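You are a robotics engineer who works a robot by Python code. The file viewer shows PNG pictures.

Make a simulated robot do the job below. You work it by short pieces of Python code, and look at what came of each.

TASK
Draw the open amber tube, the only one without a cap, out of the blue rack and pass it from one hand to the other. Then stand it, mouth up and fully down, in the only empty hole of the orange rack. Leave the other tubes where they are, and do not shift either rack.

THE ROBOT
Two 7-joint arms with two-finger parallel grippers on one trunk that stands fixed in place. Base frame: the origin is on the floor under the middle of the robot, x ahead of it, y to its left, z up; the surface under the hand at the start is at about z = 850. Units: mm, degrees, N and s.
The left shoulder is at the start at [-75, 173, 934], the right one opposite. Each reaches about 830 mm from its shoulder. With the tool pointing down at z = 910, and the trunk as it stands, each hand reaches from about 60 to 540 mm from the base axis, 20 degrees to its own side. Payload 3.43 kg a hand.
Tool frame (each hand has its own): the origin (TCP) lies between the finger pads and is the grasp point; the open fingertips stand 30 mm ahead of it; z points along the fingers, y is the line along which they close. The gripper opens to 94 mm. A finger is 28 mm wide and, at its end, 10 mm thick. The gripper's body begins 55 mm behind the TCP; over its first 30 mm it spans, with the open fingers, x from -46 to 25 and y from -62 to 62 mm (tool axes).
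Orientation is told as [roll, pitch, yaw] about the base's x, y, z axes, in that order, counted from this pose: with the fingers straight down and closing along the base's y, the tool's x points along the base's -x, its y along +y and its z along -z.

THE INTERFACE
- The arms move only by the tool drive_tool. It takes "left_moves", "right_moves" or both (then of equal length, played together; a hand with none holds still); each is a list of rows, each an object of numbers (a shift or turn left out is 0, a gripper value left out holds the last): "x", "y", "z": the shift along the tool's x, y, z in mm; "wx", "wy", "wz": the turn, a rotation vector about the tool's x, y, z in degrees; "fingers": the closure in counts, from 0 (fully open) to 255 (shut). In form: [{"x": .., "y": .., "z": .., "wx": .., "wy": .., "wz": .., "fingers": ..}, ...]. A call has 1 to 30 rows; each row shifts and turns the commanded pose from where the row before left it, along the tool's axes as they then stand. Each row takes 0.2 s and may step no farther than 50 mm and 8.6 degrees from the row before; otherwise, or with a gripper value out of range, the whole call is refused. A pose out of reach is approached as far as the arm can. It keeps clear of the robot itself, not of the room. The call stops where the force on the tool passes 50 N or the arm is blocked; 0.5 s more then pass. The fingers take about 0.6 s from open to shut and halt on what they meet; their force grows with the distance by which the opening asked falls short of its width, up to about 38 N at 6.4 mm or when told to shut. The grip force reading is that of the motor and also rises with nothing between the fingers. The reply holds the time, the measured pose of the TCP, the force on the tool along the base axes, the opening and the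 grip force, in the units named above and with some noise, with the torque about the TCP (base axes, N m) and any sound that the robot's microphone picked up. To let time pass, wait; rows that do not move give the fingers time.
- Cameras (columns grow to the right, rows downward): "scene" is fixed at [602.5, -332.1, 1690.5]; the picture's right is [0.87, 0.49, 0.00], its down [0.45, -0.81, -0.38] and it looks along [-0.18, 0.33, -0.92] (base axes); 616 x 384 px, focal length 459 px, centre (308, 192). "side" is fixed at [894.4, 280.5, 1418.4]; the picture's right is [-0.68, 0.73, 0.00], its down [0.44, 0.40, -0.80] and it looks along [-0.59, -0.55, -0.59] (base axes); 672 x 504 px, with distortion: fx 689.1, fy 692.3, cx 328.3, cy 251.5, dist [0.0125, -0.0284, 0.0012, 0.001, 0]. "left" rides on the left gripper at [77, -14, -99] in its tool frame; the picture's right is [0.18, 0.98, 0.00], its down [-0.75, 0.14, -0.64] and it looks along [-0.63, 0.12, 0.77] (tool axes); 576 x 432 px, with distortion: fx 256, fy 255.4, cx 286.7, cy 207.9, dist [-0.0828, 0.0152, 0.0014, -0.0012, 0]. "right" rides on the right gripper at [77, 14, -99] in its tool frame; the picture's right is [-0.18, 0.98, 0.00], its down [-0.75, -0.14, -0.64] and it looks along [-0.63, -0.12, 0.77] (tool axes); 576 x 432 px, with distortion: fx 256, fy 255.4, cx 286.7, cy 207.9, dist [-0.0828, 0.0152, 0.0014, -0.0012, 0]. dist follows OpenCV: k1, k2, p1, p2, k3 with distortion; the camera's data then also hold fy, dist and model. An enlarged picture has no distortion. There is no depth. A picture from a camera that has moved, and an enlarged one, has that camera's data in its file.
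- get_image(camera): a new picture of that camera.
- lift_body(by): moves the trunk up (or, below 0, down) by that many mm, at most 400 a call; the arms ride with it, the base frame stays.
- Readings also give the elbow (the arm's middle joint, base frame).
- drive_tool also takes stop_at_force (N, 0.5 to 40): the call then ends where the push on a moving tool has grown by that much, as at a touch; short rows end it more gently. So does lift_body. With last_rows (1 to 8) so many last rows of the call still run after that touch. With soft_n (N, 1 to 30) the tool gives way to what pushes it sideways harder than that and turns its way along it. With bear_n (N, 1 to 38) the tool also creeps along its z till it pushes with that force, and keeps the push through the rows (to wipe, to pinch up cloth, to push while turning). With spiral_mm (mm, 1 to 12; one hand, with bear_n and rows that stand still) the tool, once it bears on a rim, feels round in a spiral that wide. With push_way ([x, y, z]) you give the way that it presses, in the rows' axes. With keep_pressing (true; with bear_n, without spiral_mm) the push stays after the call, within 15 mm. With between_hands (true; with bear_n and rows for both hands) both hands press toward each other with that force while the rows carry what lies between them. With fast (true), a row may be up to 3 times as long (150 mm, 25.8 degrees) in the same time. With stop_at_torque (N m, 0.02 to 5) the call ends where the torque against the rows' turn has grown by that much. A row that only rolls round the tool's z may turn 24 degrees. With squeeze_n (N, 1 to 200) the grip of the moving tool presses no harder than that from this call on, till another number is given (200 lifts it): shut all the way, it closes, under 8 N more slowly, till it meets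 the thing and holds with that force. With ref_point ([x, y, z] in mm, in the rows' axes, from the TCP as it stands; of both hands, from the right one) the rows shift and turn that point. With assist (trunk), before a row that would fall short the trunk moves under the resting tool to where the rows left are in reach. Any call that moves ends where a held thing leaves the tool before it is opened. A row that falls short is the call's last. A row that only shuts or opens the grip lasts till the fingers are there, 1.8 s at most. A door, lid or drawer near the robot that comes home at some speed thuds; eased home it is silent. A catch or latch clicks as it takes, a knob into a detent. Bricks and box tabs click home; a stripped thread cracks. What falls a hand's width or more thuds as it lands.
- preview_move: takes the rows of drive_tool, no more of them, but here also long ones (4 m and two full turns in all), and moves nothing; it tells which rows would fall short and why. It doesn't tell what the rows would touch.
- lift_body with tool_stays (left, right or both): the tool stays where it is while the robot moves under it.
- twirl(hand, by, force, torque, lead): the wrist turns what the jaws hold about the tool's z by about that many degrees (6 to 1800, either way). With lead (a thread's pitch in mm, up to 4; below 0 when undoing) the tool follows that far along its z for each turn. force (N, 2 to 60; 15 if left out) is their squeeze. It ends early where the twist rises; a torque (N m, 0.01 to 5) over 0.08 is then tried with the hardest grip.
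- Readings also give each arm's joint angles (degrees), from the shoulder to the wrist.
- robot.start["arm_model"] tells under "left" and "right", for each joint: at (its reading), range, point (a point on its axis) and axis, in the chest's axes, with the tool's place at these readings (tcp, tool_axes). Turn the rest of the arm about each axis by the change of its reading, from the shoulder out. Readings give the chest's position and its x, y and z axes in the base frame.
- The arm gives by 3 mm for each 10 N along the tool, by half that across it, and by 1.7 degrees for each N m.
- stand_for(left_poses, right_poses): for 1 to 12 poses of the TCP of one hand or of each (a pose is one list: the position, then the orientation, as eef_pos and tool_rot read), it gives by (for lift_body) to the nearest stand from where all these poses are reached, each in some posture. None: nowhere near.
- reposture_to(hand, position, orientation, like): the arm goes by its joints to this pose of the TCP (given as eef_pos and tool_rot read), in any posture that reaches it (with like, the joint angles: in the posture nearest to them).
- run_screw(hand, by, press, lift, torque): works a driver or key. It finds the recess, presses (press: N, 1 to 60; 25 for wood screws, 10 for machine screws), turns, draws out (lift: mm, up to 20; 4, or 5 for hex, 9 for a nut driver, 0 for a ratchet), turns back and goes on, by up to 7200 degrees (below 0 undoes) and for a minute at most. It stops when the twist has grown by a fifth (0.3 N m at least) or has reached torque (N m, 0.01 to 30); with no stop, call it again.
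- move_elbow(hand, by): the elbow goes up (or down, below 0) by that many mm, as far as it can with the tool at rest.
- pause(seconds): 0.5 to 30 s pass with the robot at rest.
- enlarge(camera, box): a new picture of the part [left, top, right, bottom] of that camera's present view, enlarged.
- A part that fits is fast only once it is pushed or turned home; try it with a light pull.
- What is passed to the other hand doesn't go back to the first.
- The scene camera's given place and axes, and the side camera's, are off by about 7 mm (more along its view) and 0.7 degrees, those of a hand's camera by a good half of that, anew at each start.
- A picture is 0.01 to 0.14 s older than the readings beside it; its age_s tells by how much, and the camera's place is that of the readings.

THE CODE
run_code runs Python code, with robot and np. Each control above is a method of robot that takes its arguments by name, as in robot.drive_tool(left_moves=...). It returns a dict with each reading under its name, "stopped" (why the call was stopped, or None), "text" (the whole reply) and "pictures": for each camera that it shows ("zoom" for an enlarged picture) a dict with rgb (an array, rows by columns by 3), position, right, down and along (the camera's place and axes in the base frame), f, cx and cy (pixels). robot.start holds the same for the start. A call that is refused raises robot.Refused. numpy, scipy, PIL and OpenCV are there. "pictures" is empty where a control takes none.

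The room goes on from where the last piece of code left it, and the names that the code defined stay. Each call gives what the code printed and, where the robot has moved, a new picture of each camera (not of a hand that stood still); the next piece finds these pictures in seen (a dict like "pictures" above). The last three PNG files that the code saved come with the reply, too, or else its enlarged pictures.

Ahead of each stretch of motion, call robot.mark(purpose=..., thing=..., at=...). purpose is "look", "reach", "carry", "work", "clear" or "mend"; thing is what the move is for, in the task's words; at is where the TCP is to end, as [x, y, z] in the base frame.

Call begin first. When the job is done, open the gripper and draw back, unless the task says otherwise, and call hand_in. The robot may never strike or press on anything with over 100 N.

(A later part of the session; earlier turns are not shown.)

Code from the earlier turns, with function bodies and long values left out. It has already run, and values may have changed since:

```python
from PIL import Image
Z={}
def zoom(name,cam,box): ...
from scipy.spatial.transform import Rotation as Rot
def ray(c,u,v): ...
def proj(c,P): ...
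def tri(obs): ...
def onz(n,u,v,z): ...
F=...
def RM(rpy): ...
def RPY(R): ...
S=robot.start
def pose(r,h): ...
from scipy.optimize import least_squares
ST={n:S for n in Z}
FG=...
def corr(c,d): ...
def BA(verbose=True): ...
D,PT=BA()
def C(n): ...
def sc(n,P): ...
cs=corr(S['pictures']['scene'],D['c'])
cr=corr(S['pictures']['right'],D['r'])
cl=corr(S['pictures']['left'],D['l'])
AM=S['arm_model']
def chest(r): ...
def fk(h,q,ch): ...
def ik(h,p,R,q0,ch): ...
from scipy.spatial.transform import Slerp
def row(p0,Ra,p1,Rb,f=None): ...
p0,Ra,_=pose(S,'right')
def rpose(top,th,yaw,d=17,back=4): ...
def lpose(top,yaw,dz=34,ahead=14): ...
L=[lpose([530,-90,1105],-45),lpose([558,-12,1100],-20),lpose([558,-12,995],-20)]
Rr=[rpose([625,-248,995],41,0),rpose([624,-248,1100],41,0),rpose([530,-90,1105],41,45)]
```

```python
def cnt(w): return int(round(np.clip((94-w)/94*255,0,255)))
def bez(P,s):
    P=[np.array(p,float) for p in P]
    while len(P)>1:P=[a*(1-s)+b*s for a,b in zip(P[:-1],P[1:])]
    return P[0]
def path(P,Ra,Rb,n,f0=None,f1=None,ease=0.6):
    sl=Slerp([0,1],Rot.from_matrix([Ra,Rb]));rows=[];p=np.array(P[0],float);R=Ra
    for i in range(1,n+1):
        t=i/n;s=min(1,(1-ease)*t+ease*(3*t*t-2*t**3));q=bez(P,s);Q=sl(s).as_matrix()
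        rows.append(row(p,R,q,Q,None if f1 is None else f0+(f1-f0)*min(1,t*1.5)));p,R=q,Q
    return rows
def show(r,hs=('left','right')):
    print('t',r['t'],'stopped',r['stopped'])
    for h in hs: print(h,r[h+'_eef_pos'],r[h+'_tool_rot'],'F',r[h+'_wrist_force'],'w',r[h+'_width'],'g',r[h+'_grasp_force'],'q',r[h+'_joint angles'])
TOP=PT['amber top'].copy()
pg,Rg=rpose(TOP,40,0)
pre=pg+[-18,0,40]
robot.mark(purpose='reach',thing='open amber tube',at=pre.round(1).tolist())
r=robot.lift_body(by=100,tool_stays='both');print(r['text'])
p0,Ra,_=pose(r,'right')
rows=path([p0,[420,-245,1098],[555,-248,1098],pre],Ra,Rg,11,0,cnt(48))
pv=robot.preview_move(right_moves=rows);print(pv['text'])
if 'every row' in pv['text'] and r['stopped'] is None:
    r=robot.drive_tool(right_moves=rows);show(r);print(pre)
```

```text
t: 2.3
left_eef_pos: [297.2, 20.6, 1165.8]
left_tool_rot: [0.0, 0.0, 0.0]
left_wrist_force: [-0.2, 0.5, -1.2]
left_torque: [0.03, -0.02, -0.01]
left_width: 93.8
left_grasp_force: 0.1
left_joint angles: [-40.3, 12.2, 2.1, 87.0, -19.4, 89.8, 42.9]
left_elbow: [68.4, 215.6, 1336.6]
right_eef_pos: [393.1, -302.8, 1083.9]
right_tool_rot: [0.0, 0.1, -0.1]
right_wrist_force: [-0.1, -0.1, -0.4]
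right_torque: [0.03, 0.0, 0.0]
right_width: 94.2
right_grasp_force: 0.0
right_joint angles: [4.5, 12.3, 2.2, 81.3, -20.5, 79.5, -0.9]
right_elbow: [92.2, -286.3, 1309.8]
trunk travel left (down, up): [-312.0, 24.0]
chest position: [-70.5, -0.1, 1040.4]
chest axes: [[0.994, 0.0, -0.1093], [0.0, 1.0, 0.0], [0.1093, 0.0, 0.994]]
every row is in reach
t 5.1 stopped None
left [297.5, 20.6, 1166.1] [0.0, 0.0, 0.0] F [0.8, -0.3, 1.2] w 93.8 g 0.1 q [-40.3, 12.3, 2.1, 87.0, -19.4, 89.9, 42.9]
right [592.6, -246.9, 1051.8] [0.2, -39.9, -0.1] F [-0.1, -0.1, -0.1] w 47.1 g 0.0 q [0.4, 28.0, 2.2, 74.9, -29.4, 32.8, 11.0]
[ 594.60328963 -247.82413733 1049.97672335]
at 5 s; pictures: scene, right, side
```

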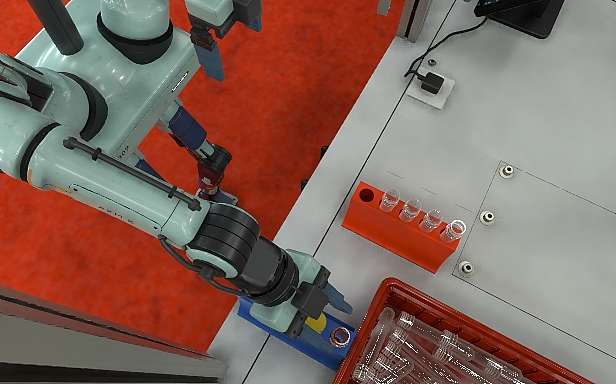

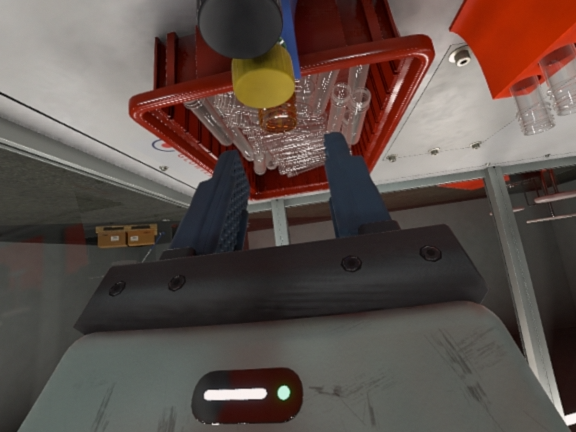

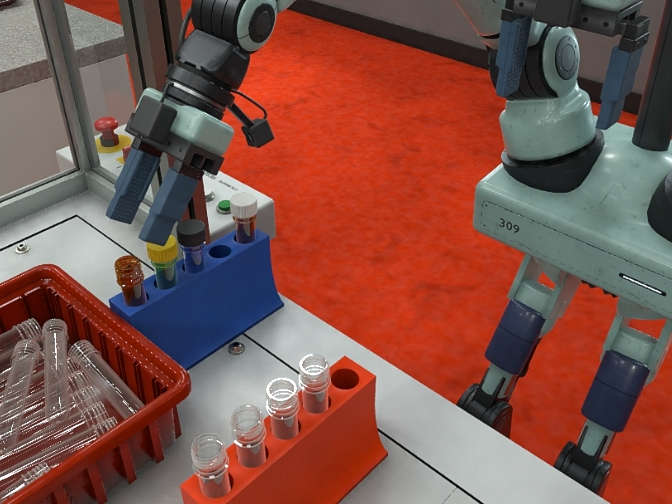

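```python
r1=r
def zoom(name,cam,box):
    o=robot.enlarge(camera=cam,box=box);Z[name]=o['pictures']['zoom'];ST[name]=r;return o
o=zoom('s_p1','side',[70,180,230,300]);print(o['text'])
zoom('c_p1','scene',[280,280,390,352]);zoom('r_p1','right',[205,50,365,190]);
for n in ('s_p1','c_p1','r_p1'):
    p,R,w=pose(r,'right')
    for sy in (-1,1):
        for sx in (-1,1): print(n,sx,sy,proj(C(n),p+R@[sx*13.64,sy*w/2,29.6]).round())
    print('amber',proj(C(n),TOP).round(),'yellow',proj(C(n),PT['yellow top']).round())
```

```text
4.20 times; it has an f, cx and cy of its own
s_p1 -1 -1 [166. 162.]
s_p1 1 -1 [254. 186.]
s_p1 -1 1 [281. 239.]
s_p1 1 1 [369. 262.]
amber [241. 350.] yellow [384. 259.]
c_p1 -1 -1 [305. 358.]
c_p1 1 -1 [230. 322.]
c_p1 -1 1 [389. 190.]
c_p1 1 1 [312. 160.]
amber [343. 298.] yellow [206. 218.]
r_p1 -1 -1 [187. 428.]
r_p1 1 -1 [147. 310.]
r_p1 -1 1 [413. 393.]
r_p1 1 1 [400. 265.]
amber [272. 228.] yellow [231. 122.]
at 5 s; pictures: 061_zoom.png, 062_zoom.png, 063_zoom.png
```

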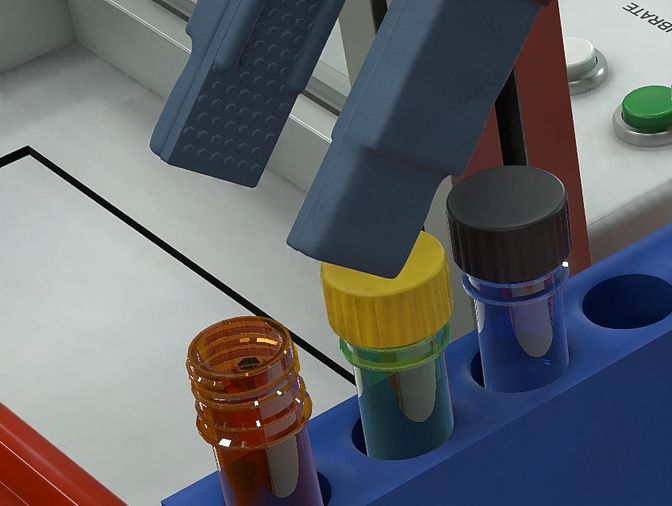

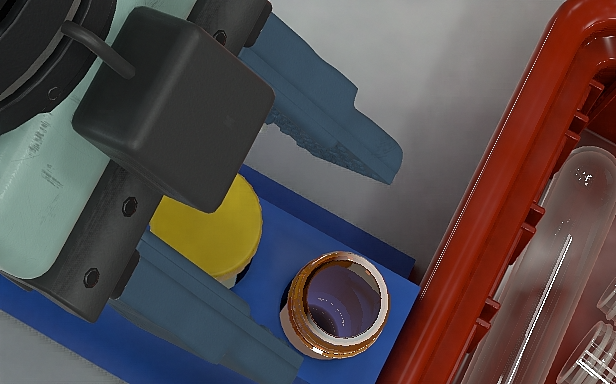

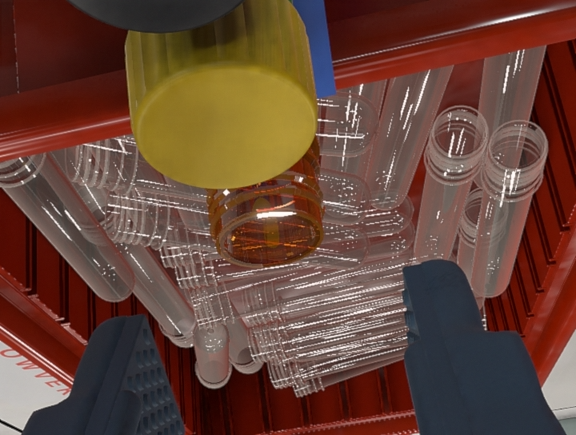

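```python
zoom('s_cam','side',[170,60,320,172])
p,R,w=pose(r,'right');cp=p+R@[77,14,-99];print(cp,proj(C('s_cam'),cp),sc('s_cam',cp),proj(C('s_cam'),cp-[0,0,20]))
```

```text
[ 470.01782764 -233.03169252 1078.39475638] [341.51576104 362.17576018] 0.23673959206159484 [347.66593142 436.91510143]
at 5 s; pictures: 064_zoom.png
```

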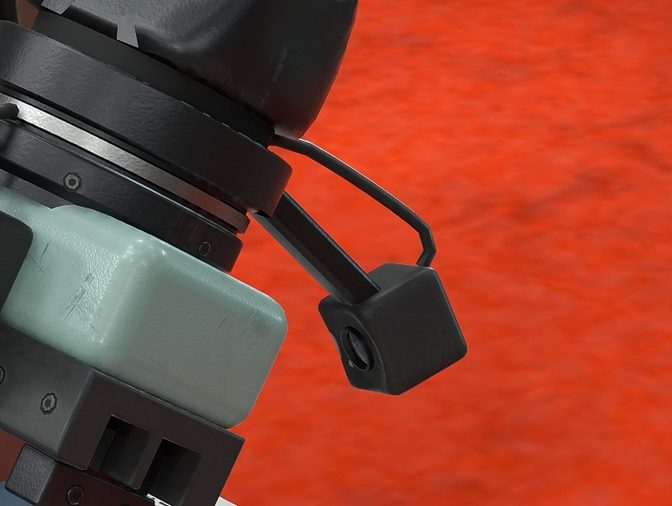

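```python
FG+=[('s_p1','right',-1,-1,168,163),('s_p1','right',1,-1,256,187),('s_p1','right',-1,1,286,242),
('c_p1','right',-1,-1,304,358),('c_p1','right',-1,1,391,185),('r_p1','right',1,-1,146,316),('r_p1','right',1,1,403,267)]
F['amber top']+=[('s_p1',240,349),('c_p1',344,298),('r_p1',270,237)]
F['yellow top']+=[('r_p1',225,127)]
D,PT=BA()
```

```text
amber top [ 625.4 -248.4  996.2] [0.6, 0.2, 0.1, 0.1, 0.1, 0.6]
yellow top [ 582.5 -248.4  999.9] [0.3, 0.2, 0.2, 0.3]
black top [ 544.8 -247.7  999.8] [0.2, 0.2]
white top [ 468.9 -248.1  998.9] [0.1, 0.4, 0.2, 0.2]
blue hole [ 509.7 -248.6  947.3] [0.3, 0.3, 0.2]
blue c far -y [ 644.9 -268.2  948.8] [0.2, 0.1, 0.2]
blue c near +y [ 450.8 -229.1  947.3] [0.2, 1.1, 1.2]
blue c near -y [ 451.2 -267.3  948.3] [0.1, 0.2, 0.1]
blue base near +y [ 450.8 -208.8  854.1] [0.8, 0.0, 0.5, 1.3]
blue base near -y [ 450.6 -287.3  853.9] [0.5, 0.9, 0.3]
screw [ 541.1 -195.6  856.4] [0.5, 0.4, 0.7]
or hole [558.7 -12.  947.2] [0.1, 0.2, 0.2]
or c near -y [537.5 -31.1 948.4] [0.3, 0.2, 0.2]
or c near +y [537.5   7.4 948.1] [0.1, 0.1, 0.1]
or c far -y [731.6 -31.3 948.6] [0.3, 0.3]
or base near +y [536.9  26.9 852.5] [0.2, 0.2]
or base near -y [537.3 -51.4 852.4] [0.1, 0.1]
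t1 [598.4 -12.3 995.8] [0.2, 0.2]
t2 [636.5 -12.2 996.5] [0.0, 0.0]
t3 [674.1 -12.  995.8] [0.0, 0.0]
t4 [712.9 -12.1 996.6] [0.1, 0.1]
blue c far +y [ 644.6 -229.5  949. ] [0.3, 0.3]
s_rg -1 -1 [0.1 0.2]
s_rg 1 -1 [-0.4 -0.2]
s_rg -1 1 [-0.7 -0.4]
s_lg -1 -1 [0.8 0.3]
s_lg 1 -1 [0.6 0.2]
s_lg -1 1 [-0.7 -0.4]
c_lg -1 -1 [ 0.7 -1.1]
c_lg -1 1 [-0.5  0.3]
c_lg 1 1 [-0.3  0.5]
r_f1 1 -1 [0.2 0.1]
r_f1 -1 -1 [0.1 0.2]
r_f2 1 1 [-0.1  0.6]
l_f1 1 -1 [0.2 0.3]
l_f1 -1 -1 [ 0.5 -0.9]
l_f2 1 1 [-0.  -0.2]
l_f2 -1 1 [-0.2  0.6]
s_p1 -1 -1 [0.2 0.2]
s_p1 1 -1 [0.1 0.2]
s_p1 -1 1 [-0.4 -0.2]
c_p1 -1 -1 [ 0.4 -0.7]
c_p1 -1 1 [-0.6  0.6]
r_p1 1 -1 [ 0.1 -0.7]
r_p1 1 1 [-0.5 -0. ]
[[ 0.21 -4.23  1.98 -0.23 -0.19  0.14]
 [ 1.76  0.12  2.12  0.1   0.91  0.14]
 [ 0.35  4.23  2.49 -0.14 -0.3   0.07]
 [ 1.89 -4.4   8.79  0.1  -0.39 -0.16]] [13.60068778 29.17953199]
at 5 s; pictures: none, as the robot has not moved
```

```python
TOP=np.array([625.4,-248.7,996.0])
pg,Rg=rpose(TOP,40,0,d=16,back=3)
p0,Ra,_=pose(r,'right')
robot.mark(purpose='reach',thing='open amber tube',at=pg.round(1).tolist())
r=robot.drive_tool(right_moves=path([p0,pg],Ra,Rg,5));show(r,['right']);print(pg)
zoom('s_p2','side',[70,200,230,320]);zoom('c_p2','scene',[280,290,390,362]);zoom('r_p2','right',[205,80,365,200]);
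```

```text
t 6.4 stopped None
right [613.8, -248.8, 1010.7] [-0.3, -40.0, 0.4] F [-0.3, 0.0, 0.3] w 47.1 g 0.0 q [1.7, 34.0, 1.5, 71.6, -29.8, 29.3, 10.6]
[ 613.84099391 -248.7        1011.98035983]
at 6 s; pictures: scene, right, side, 066_zoom.png, 067_zoom.png, 068_zoom.png
```

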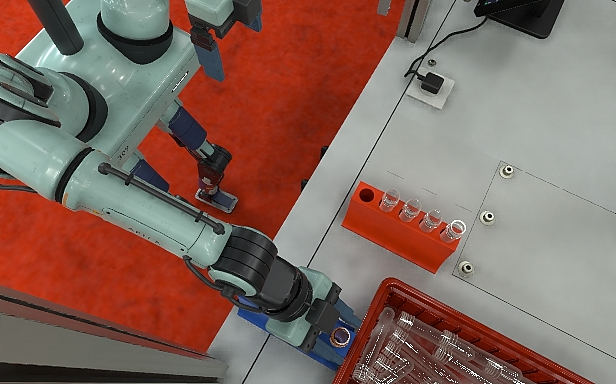

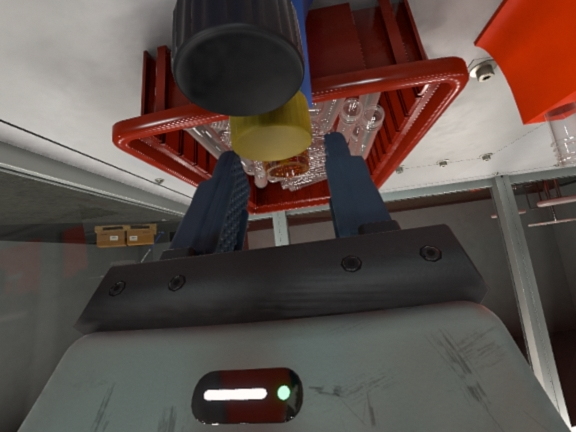

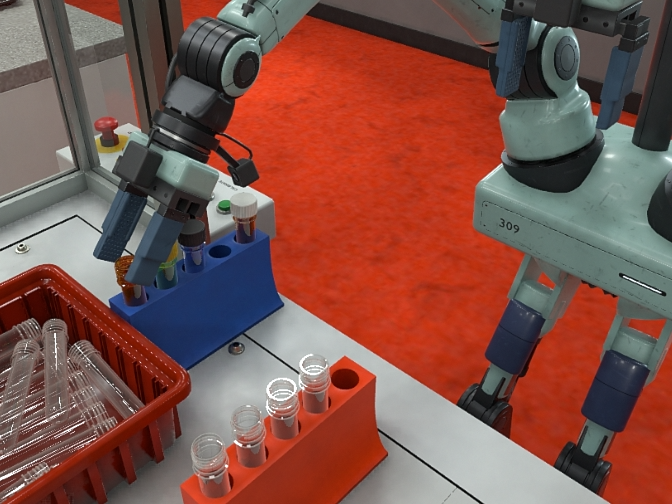

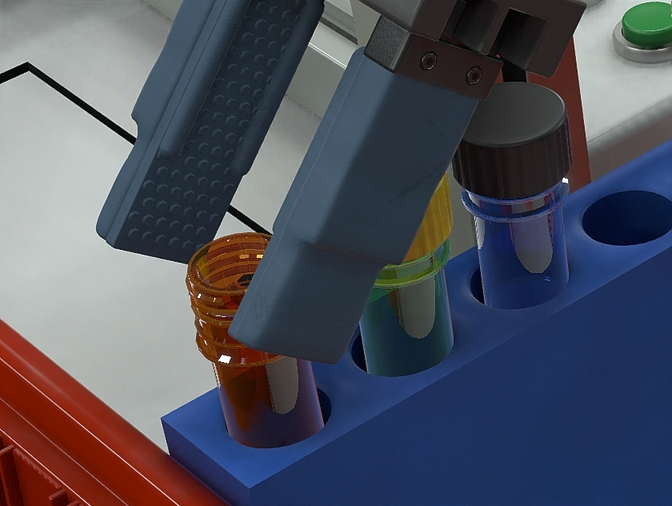

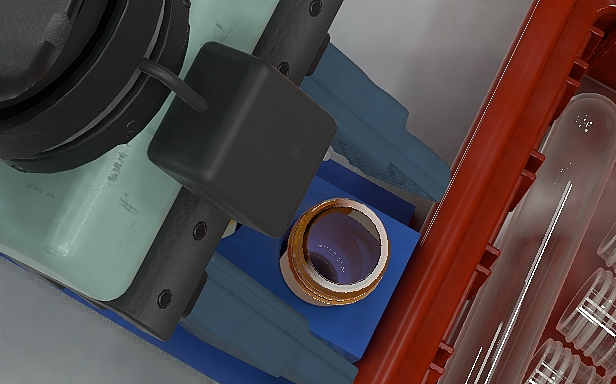

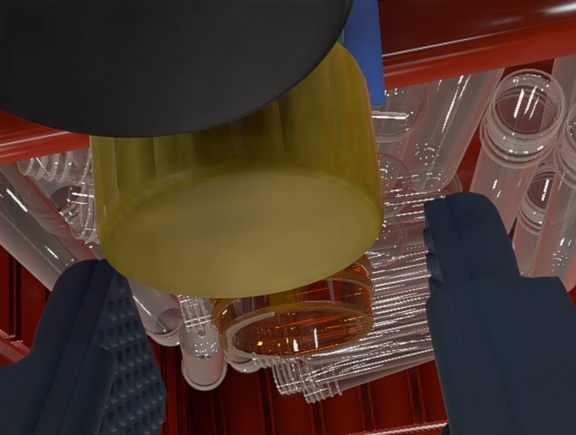

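```python
p,R,w=pose(r,'right')
for n in ('s_p2','c_p2','r_p2'):
    for sy in (-1,1):
        for sx in (-1,1): print(n,sx,sy,proj(C(n),p+R@[sx*13.6,sy*(w/2+.6),29.2]).round())
    print('amber',proj(C(n),TOP).round())
zoom('c_p2b','scene',[310,305,390,375]);n='c_p2b'
for sy in (-1,1): print(n,sy,proj(C(n),p+R@[-13.6,sy*(w/2+.6),29.2]).round())
print(proj(C(n),TOP).round())
im=Image.fromarray(Z[n]['rgb']);im.resize((im.width*2,im.height*2),Image.LANCZOS).point(lambda v:int(255*(v/255)**0.6)).save('a.png')
```

```text
s_p2 -1 -1 [119. 253.]
s_p2 1 -1 [206. 271.]
s_p2 -1 1 [234. 339.]
s_p2 1 1 [321. 355.]
amber [239. 265.]
c_p2 -1 -1 [362. 362.]
c_p2 1 -1 [288. 327.]
c_p2 -1 1 [441. 197.]
c_p2 1 1 [367. 167.]
amber [344. 246.]
r_p2 -1 -1 [174. 398.]
r_p2 1 -1 [127. 260.]
r_p2 -1 1 [449. 354.]
r_p2 1 1 [434. 205.]
amber [294. 341.]
c_p2b -1 [281. 290.]
c_p2b 1 [362. 120.]
[262. 171.]
at 6 s; pictures: a.png
```

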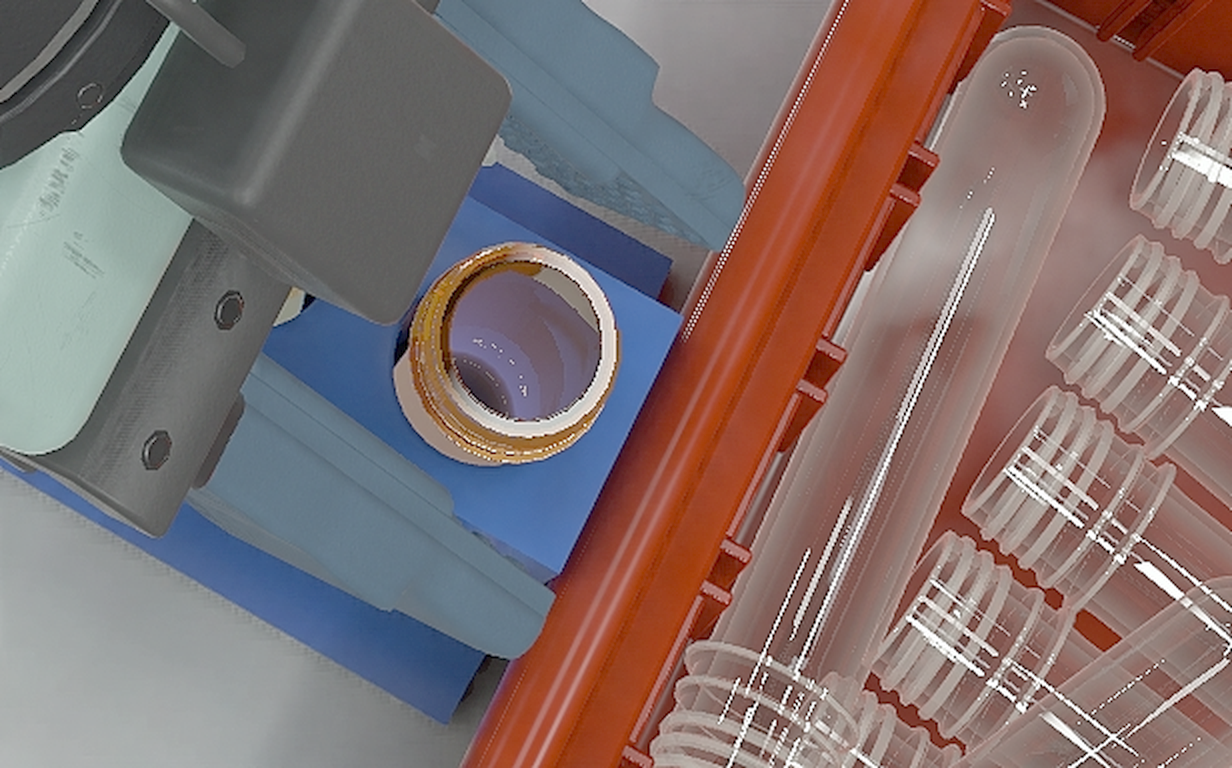

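```python
robot.mark(purpose='reach',thing='open amber tube',at=[613.8,-247.3,1010.7])
r=robot.drive_tool(right_moves=[{'y':1.5,'fingers':cnt(40)},{'fingers':cnt(34)},{'fingers':255}],squeeze_n=16);show(r,['right'])
zoom('s_p3','side',[70,200,230,320]);zoom('c_p3','scene',[310,305,390,375]);zoom('r_p3','right',[205,80,365,200]);
```

```text
t 8.1 stopped None
right [614.8, -247.1, 1011.3] [-0.3, -40.2, 0.1] F [0.6, 0.1, -0.2] w 24.8 g 14.2 q [1.3, 33.9, 1.2, 71.7, -29.9, 29.3, 11.0]
at 8 s; pictures: scene, right, side, 072_zoom.png, 073_zoom.png, 074_zoom.png
```

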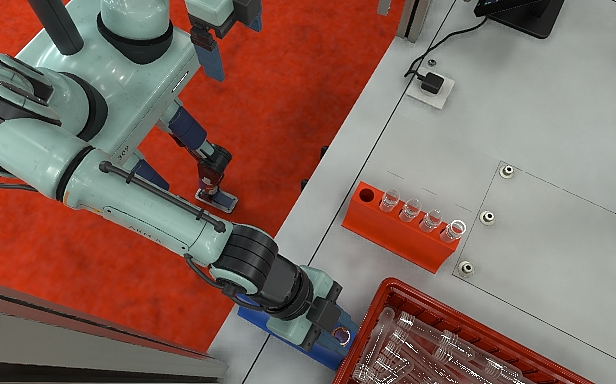

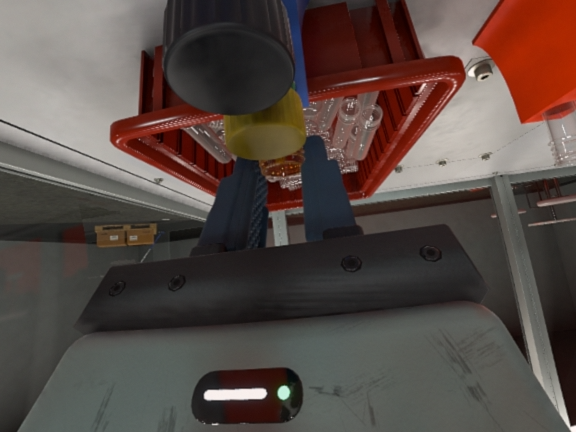

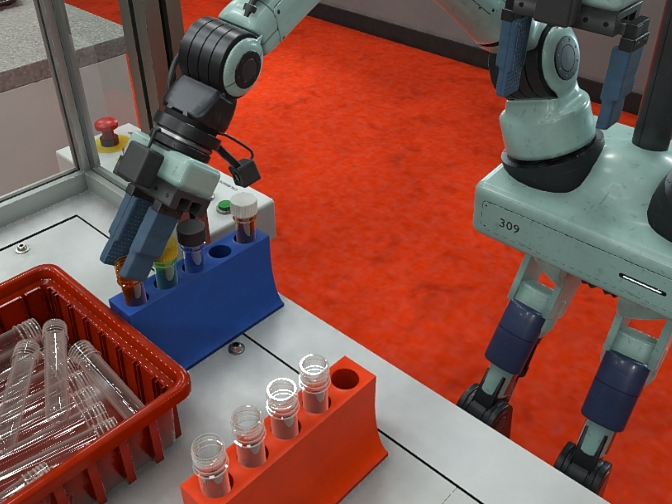

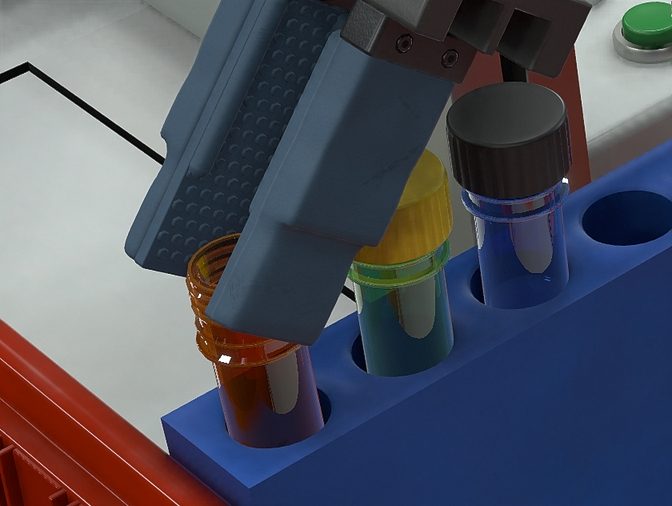

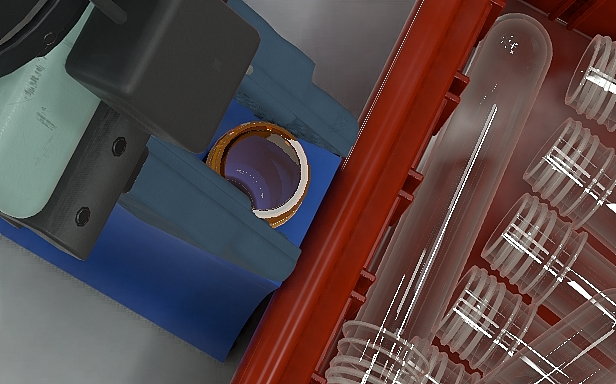

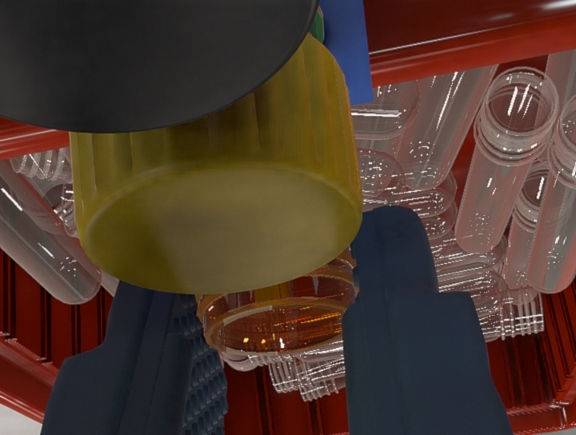

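```python
rg=r
p,R,w=pose(r,'right');top_in_R=R.T@(TOP-p);print(top_in_R)
tg=p+[0,0,110]
robot.mark(purpose='carry',thing='open amber tube',at=tg.round(1).tolist())
r=robot.drive_tool(right_moves=path([p,tg],Rg,Rg,22,ease=0),stop_at_force=4);show(r,['right'])
zoom('s_p4','side',[20,110,290,330]);zoom('c_p4','scene',[270,270,400,370]);zoom('r_p4','right',[180,10,380,200]);
```

```text
[ 1.78140997 -1.52147377 18.5343383 ]
t 13.0 stopped None
right [614.9, -247.8, 1121.7] [-0.4, -40.1, 0.3] F [0.0, 0.6, -0.4] w 24.8 g 15.2 q [-1.4, 31.6, 4.6, 56.1, -26.6, 47.8, 5.5]
at 13 s; pictures: scene, right, side, 077_zoom.png, 078_zoom.png, 079_zoom.png
```

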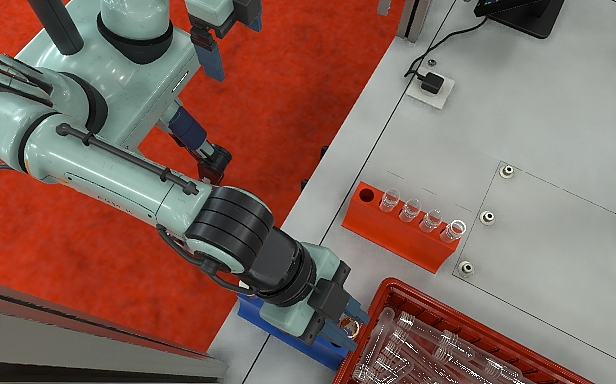

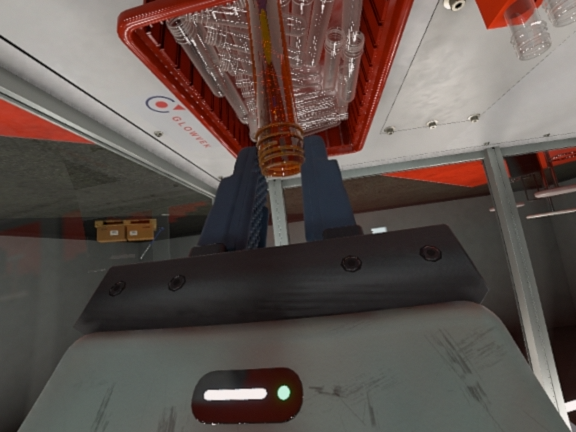

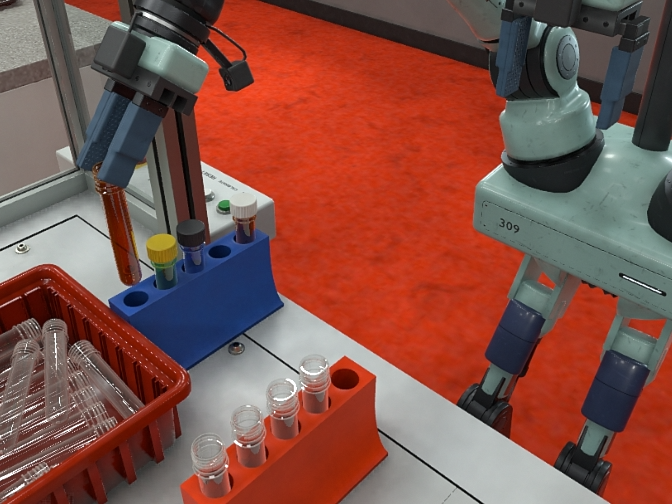

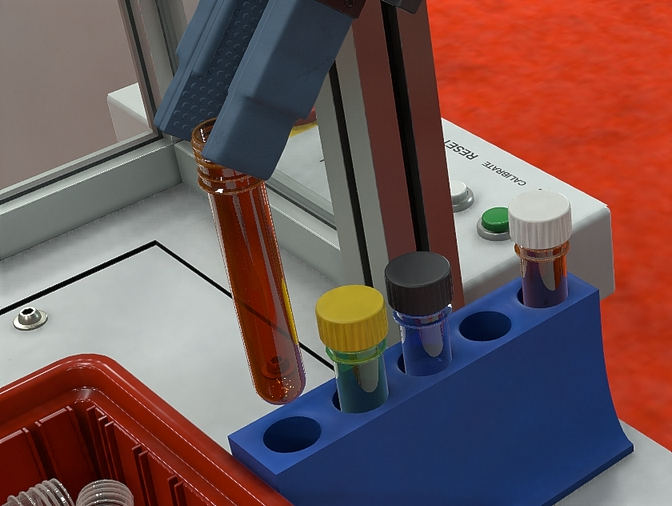

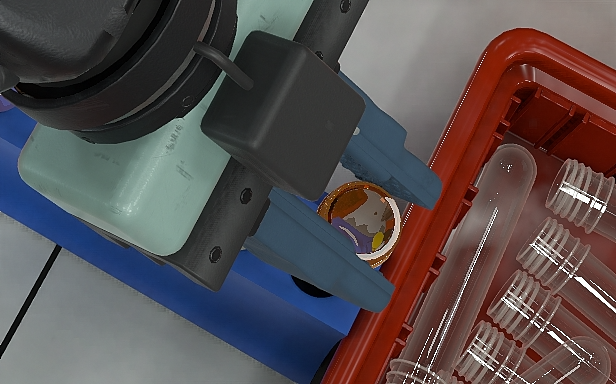

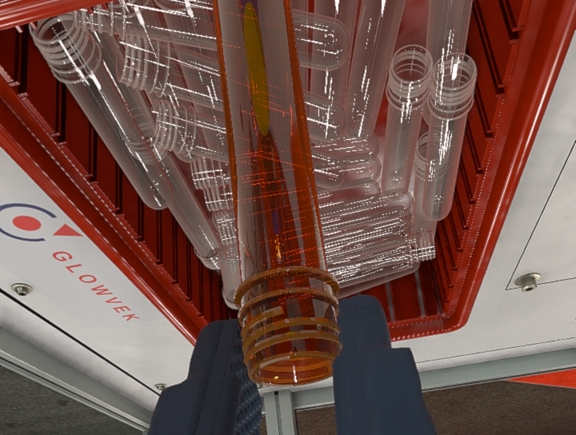

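```python
o,d=ray(C('s_p4'),280,379);Pb=o+d*(-249.5-o[1])/d[1];print('bottom centre',Pb,sc('s_p4',Pb)*51)
pr,Rr_,_=pose(r,'right');pl,Rl_,_=pose(r,'left')
H=np.array([530,-85,1107.])
Rh=RM([0,-40,45]);tR=np.array([top_in_R[0],0,top_in_R[2]]);ph=H-Rh@tR
pL,RL=lpose(H,-45,dz=32.5,ahead=14);preL=pL-RL[:,2]*50
rr=path([pr,pr+[0,75,3],ph],Rr_,Rh,16);rl=path([pl,[380,15,1110],preL],Rl_,RL,16,0,cnt(50))
pv=robot.preview_move(left_moves=rl,right_moves=rr);print(pv['text'])
if 'every row' in pv['text']:
    robot.mark(purpose='carry',thing='open amber tube',at=ph.round(1).tolist())
    r=robot.drive_tool(left_moves=rl,right_moves=rr);show(r);print(ph,preL)
    zoom('s_h1','side',[170,90,450,350]);zoom('l_h1','left',[170,10,410,230]);zoom('r_h1','right',[180,10,480,210]);
```

```text
bottom centre [ 623.9233736  -249.5         979.35762245] 22.739253793586684
every row is in reach
t 17.6 stopped None
left [483.4, -40.1, 1073.7] [-172.7, -89.7, 127.8] F [0.1, 0.2, 0.5] w 50.0 g 0.2 q [-54.1, 38.9, -51.7, 116.9, -38.3, -68.1, 27.3]
right [521.6, -92.5, 1121.3] [-0.2, -40.2, 45.3] F [-0.2, 0.5, 0.4] w 24.8 g 14.4 q [7.6, 22.6, 26.8, 78.5, -10.2, 46.7, -33.8]
[ 522.54072788  -92.45927212 1122.34319511] [ 484.745166  -39.745166 1074.5     ]
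at 18 s; pictures: scene, right, left, side, 083_zoom.png, 084_zoom.png, 085_zoom.png
```

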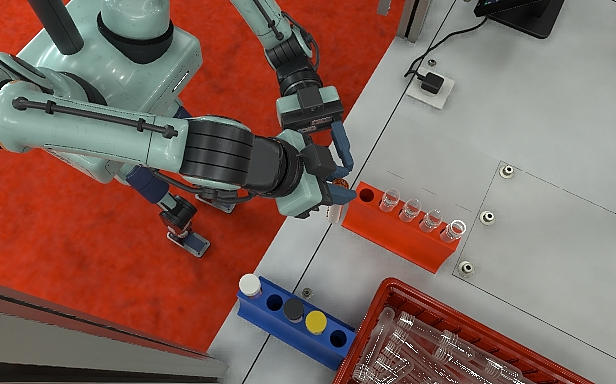

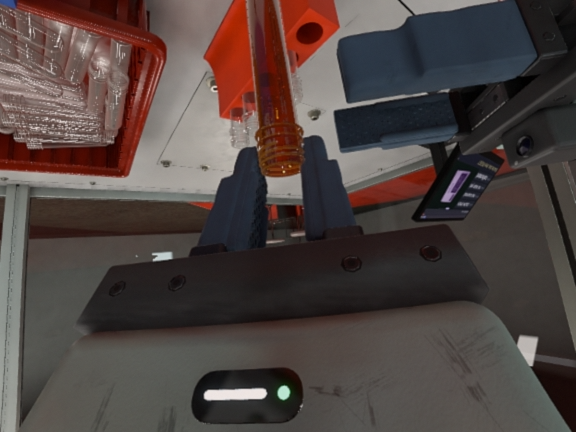

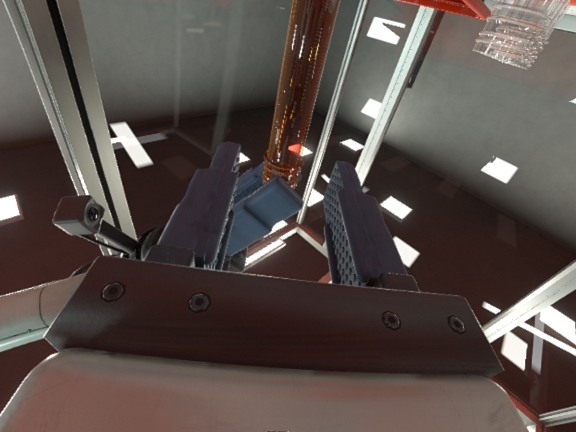

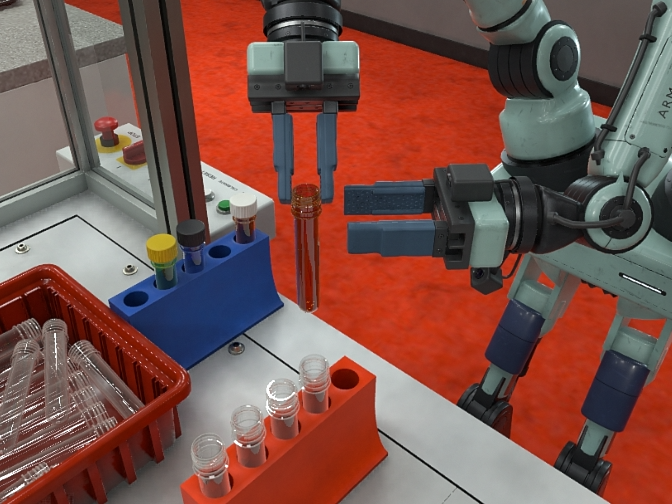

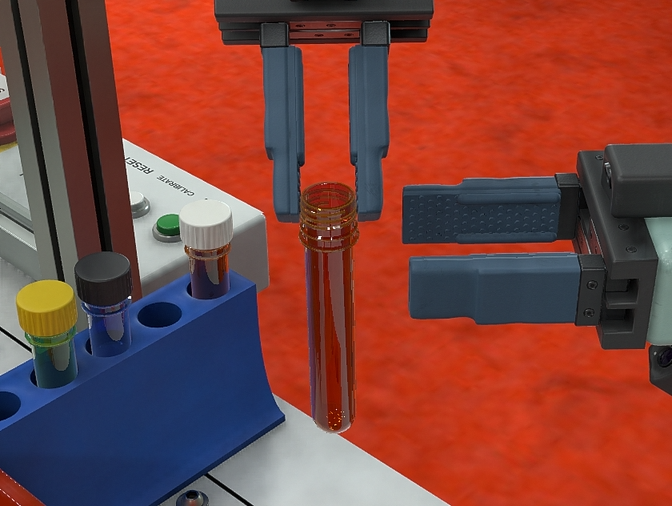

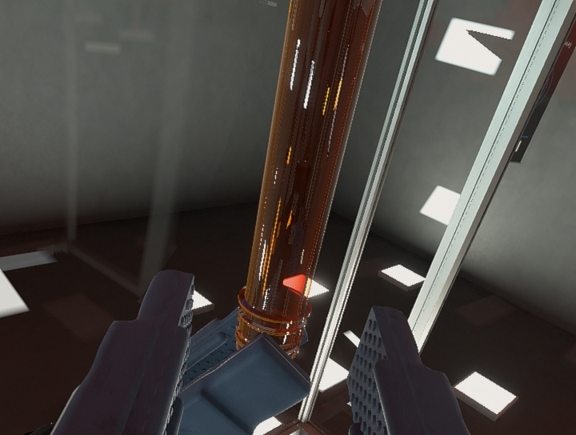

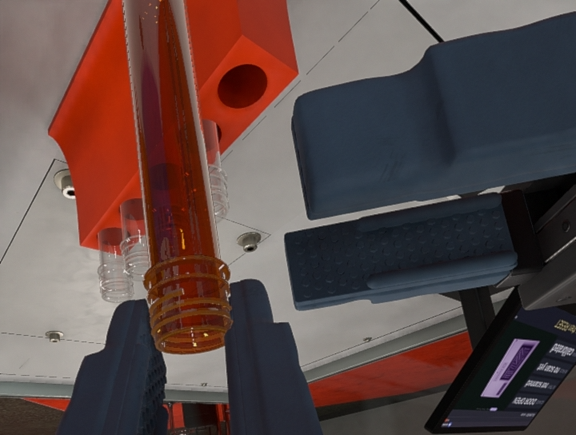

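```python
zoom('s_h2','side',[265,160,405,265]);zoom('l_h2','left',[205,125,375,235]);zoom('c_h2','scene',[290,145,400,230])
pl,Rl_,wl=pose(r,'left');pr,Rr_,wr=pose(r,'right')
print('left rot err',Rot.from_matrix(RL.T@Rl_).as_rotvec(degrees=True))
Ht=pr+Rr_@tR;print(Ht)
for n in ('s_h2','l_h2','r_h1','c_h2'):
    for sy in (-1,1):
        for sx in (-1,1): print(n,sx,sy,'L',proj(C(n),pl+Rl_@[sx*13.6,sy*(wl/2+.5),29.2]).round(),'R',proj(C(n),pr+Rr_@[sx*13.6,sy*(wr/2+.5),29.2]).round())
    print('top',proj(C(n),Ht).round(),'flange',proj(C(n),Ht-[0,0,20]).round(),'bot',proj(C(n),Ht-[0,0,127]).round())
```

```text
left rot err [-0.09999977 -0.29760152 -0.0378597 ]
[ 529.10367569  -85.00930978 1105.9938075 ]
s_h2 -1 -1 L [384. 153.] R [129. 195.]
s_h2 1 -1 L [382. 272.] R [132. 215.]
s_h2 -1 1 L [401. 304.] R [275. 191.]
s_h2 1 1 L [398. 426.] R [272. 212.]
top [201. 146.] flange [203. 239.] bot [215. 679.]
l_h2 -1 -1 L [109. 240.] R [326. 221.]
l_h2 1 -1 L [119.  95.] R [251. 141.]
l_h2 -1 1 L [396. 284.] R [330. 289.]
l_h2 1 1 L [443. 151.] R [247. 205.]
top [247. 234.] flange [263. 155.] bot [ 410. -585.]
r_h1 -1 -1 L [314. 217.] R [170. 372.]
r_h1 1 -1 L [296. 120.] R [149. 300.]
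r_h1 -1 1 L [300. 300.] R [244. 360.]
r_h1 1 1 L [288. 230.] R [233. 285.]
top [198. 345.] flange [190. 283.] bot [156.  -1.]
c_h2 -1 -1 L [168. 130.] R [356. 202.]
c_h2 1 -1 L [166. 165.] R [286. 241.]
c_h2 -1 1 L [320.  90.] R [329. 128.]
c_h2 1 1 L [312. 126.] R [261. 168.]
top [284. 183.] flange [279. 208.] bot [257. 321.]
at 18 s; pictures: 087_zoom.png, 088_zoom.png, 089_zoom.png
```

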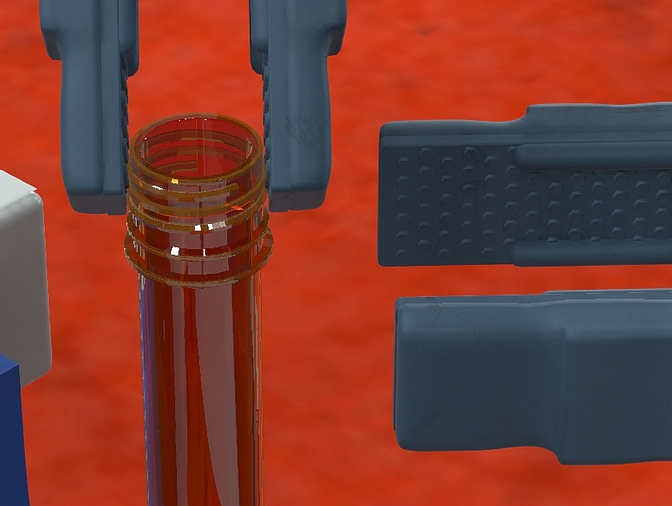

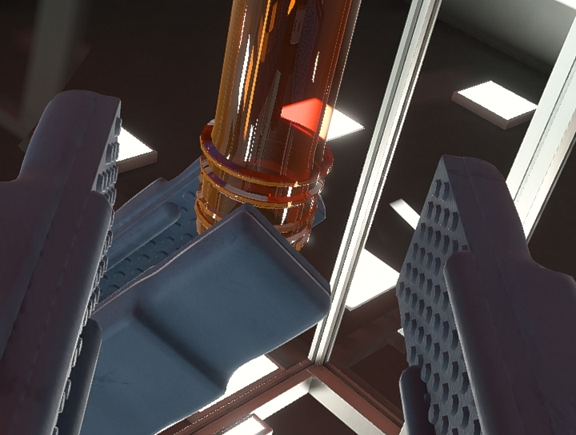

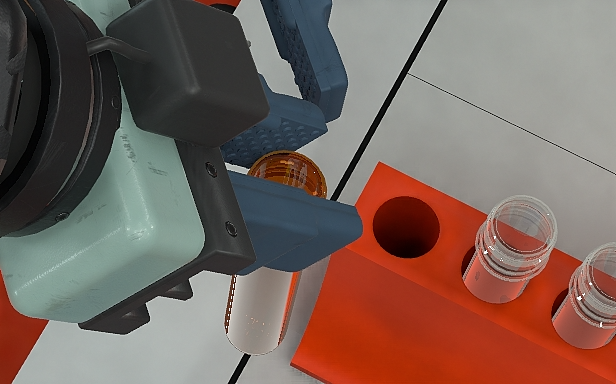

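```python
tg=np.r_[(Ht-RL[:,2]*14)[:2],1071.6]
robot.mark(purpose='reach',thing='open amber tube',at=tg.round(1).tolist())
mid=(pl+tg)/2;mid[2]=tg[2]-0.5
r=robot.drive_tool(left_moves=path([pl,mid,tg],Rl_,RL,6,cnt(50),cnt(42)));show(r);print(tg)
zoom('s_h3','side',[250,160,390,265]);zoom('l_h3','left',[205,105,375,235]);zoom('r_h3','right',[200,40,400,190]);
```

```text
t 19.3 stopped None
left [521.1, -75.2, 1070.9] [31.4, -89.8, -76.4] F [0.9, -0.2, -0.2] w 42.0 g 0.1 q [-52.2, 44.5, -48.1, 106.5, -35.9, -62.7, 30.5]
right [521.9, -92.5, 1121.1] [-0.2, -40.2, 45.1] F [0.5, 0.0, -0.2] w 24.8 g 14.3 q [7.6, 22.7, 26.8, 78.4, -10.2, 46.7, -33.8]
[ 519.20418075  -75.10981485 1071.6       ]
at 19 s; pictures: scene, left, side, 091_zoom.png, 092_zoom.png, 093_zoom.png
```

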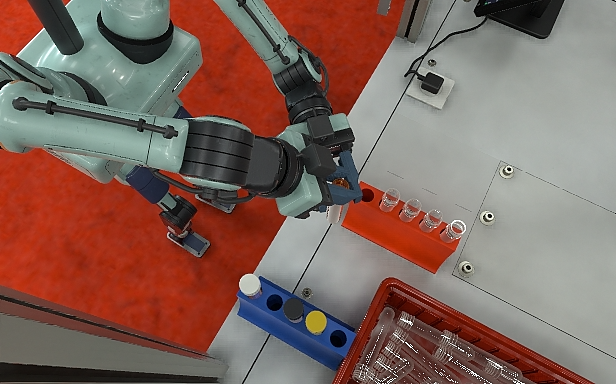

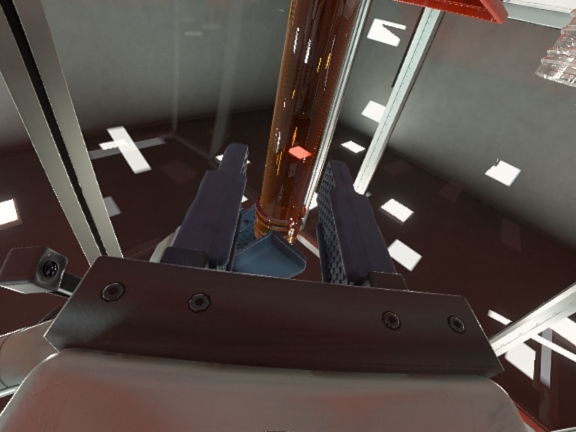

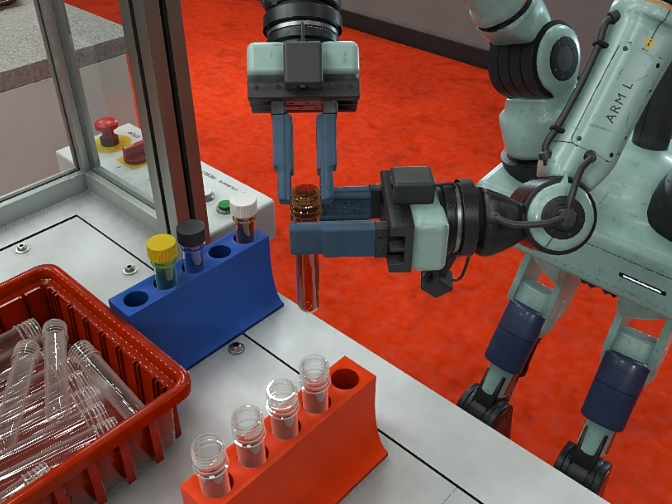

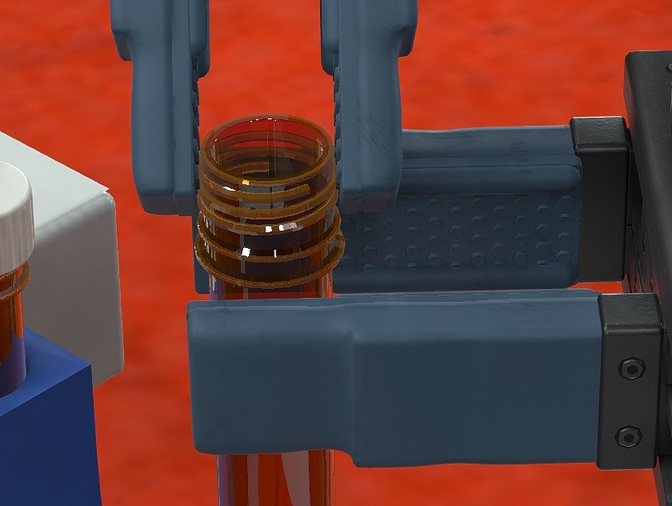

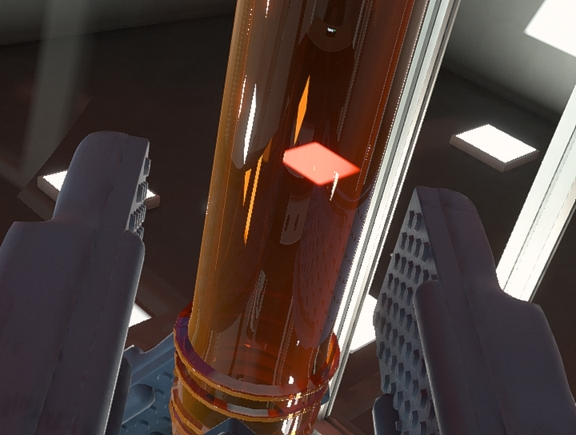

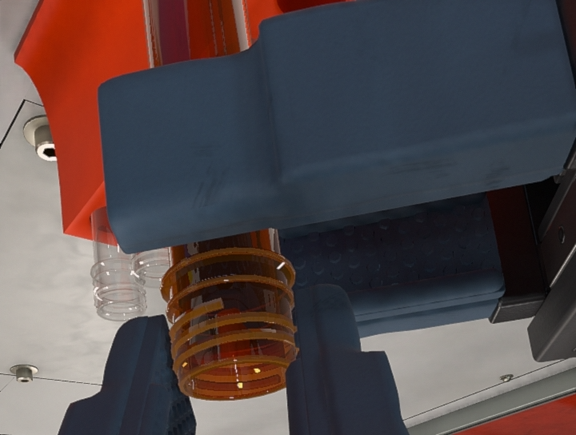

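```python
pl,Rl_,wl=pose(r,'left')
def intool(n,u,v,zt,h='left'):
    p,R,_=pose(ST[n],h);o,d=ray(C(n),u,v);o=R.T@(o-p);d=R.T@d;return (o+d*(zt-o[2])/d[2]).round(1)
for uv in [(149,139),(416,187),(375,316)]: print('finger',intool('l_h3',*uv,29.2))
for a,b in [((235,0),(419,30)),((209,200),(368,225)),((176,330),(341,355))]:
    A,B=intool('l_h3',*a,13),intool('l_h3',*b,13);print('tube',A,B,(A+B)/2)
for n in ('s_h3','r_h3'):
    for sy in (-1,1):
        for sx in (-1,1): print(n,sx,sy,'L',proj(C(n),pl+Rl_@[sx*13.6,sy*(wl/2+.5),29.2]).round())
```

```text
finger [ 13.4 -21.7  29.2]
finger [13.1 21.6 29.2]
finger [-13.8  21.9  29.2]
tube [ 41.8 -11.7  13. ] [42.4 11.2 13. ] [42.1  -0.25 13.  ]
tube [ 13.9 -11.2  13. ] [14.1 12.  13. ] [14.   0.4 13. ]
tube [-10.6 -13.2  13. ] [-10.8  13.9  13. ] [-10.7    0.35  13.  ]
s_h3 -1 -1 L [186. 190.]
s_h3 1 -1 L [192. 308.]
s_h3 -1 1 L [184. 318.]
s_h3 1 1 L [190. 440.]
r_h3 -1 -1 L [120. 249.]
r_h3 1 -1 L [108. 111.]
r_h3 -1 1 L [180. 339.]
r_h3 1 1 L [169. 233.]
at 19 s; pictures: none, as the robot has not moved
```

```python
robot.mark(purpose='reach',thing='open amber tube',at=pl.round(1).tolist())
r=robot.drive_tool(left_moves=[{'fingers':255}],squeeze_n=16);show(r)
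zoom('s_h4','side',[250,160,390,265]);zoom('l_h4','left',[205,105,375,255]);zoom('r_h4','right',[200,40,400,190]);
```

```text
t 20.6 stopped None
left [520.9, -75.1, 1071.4] [26.5, -89.7, -71.5] F [0.7, 0.9, 0.7] w 26.0 g 14.5 q [-52.2, 44.4, -48.1, 106.5, -35.9, -62.5, 30.5]
right [521.8, -92.6, 1121.1] [-0.2, -40.1, 45.2] F [-1.5, -0.4, -0.1] w 24.8 g 14.6 q [7.5, 22.7, 26.8, 78.4, -10.2, 46.8, -33.8]
at 21 s; pictures: scene, left, side, 096_zoom.png, 097_zoom.png, 098_zoom.png
```

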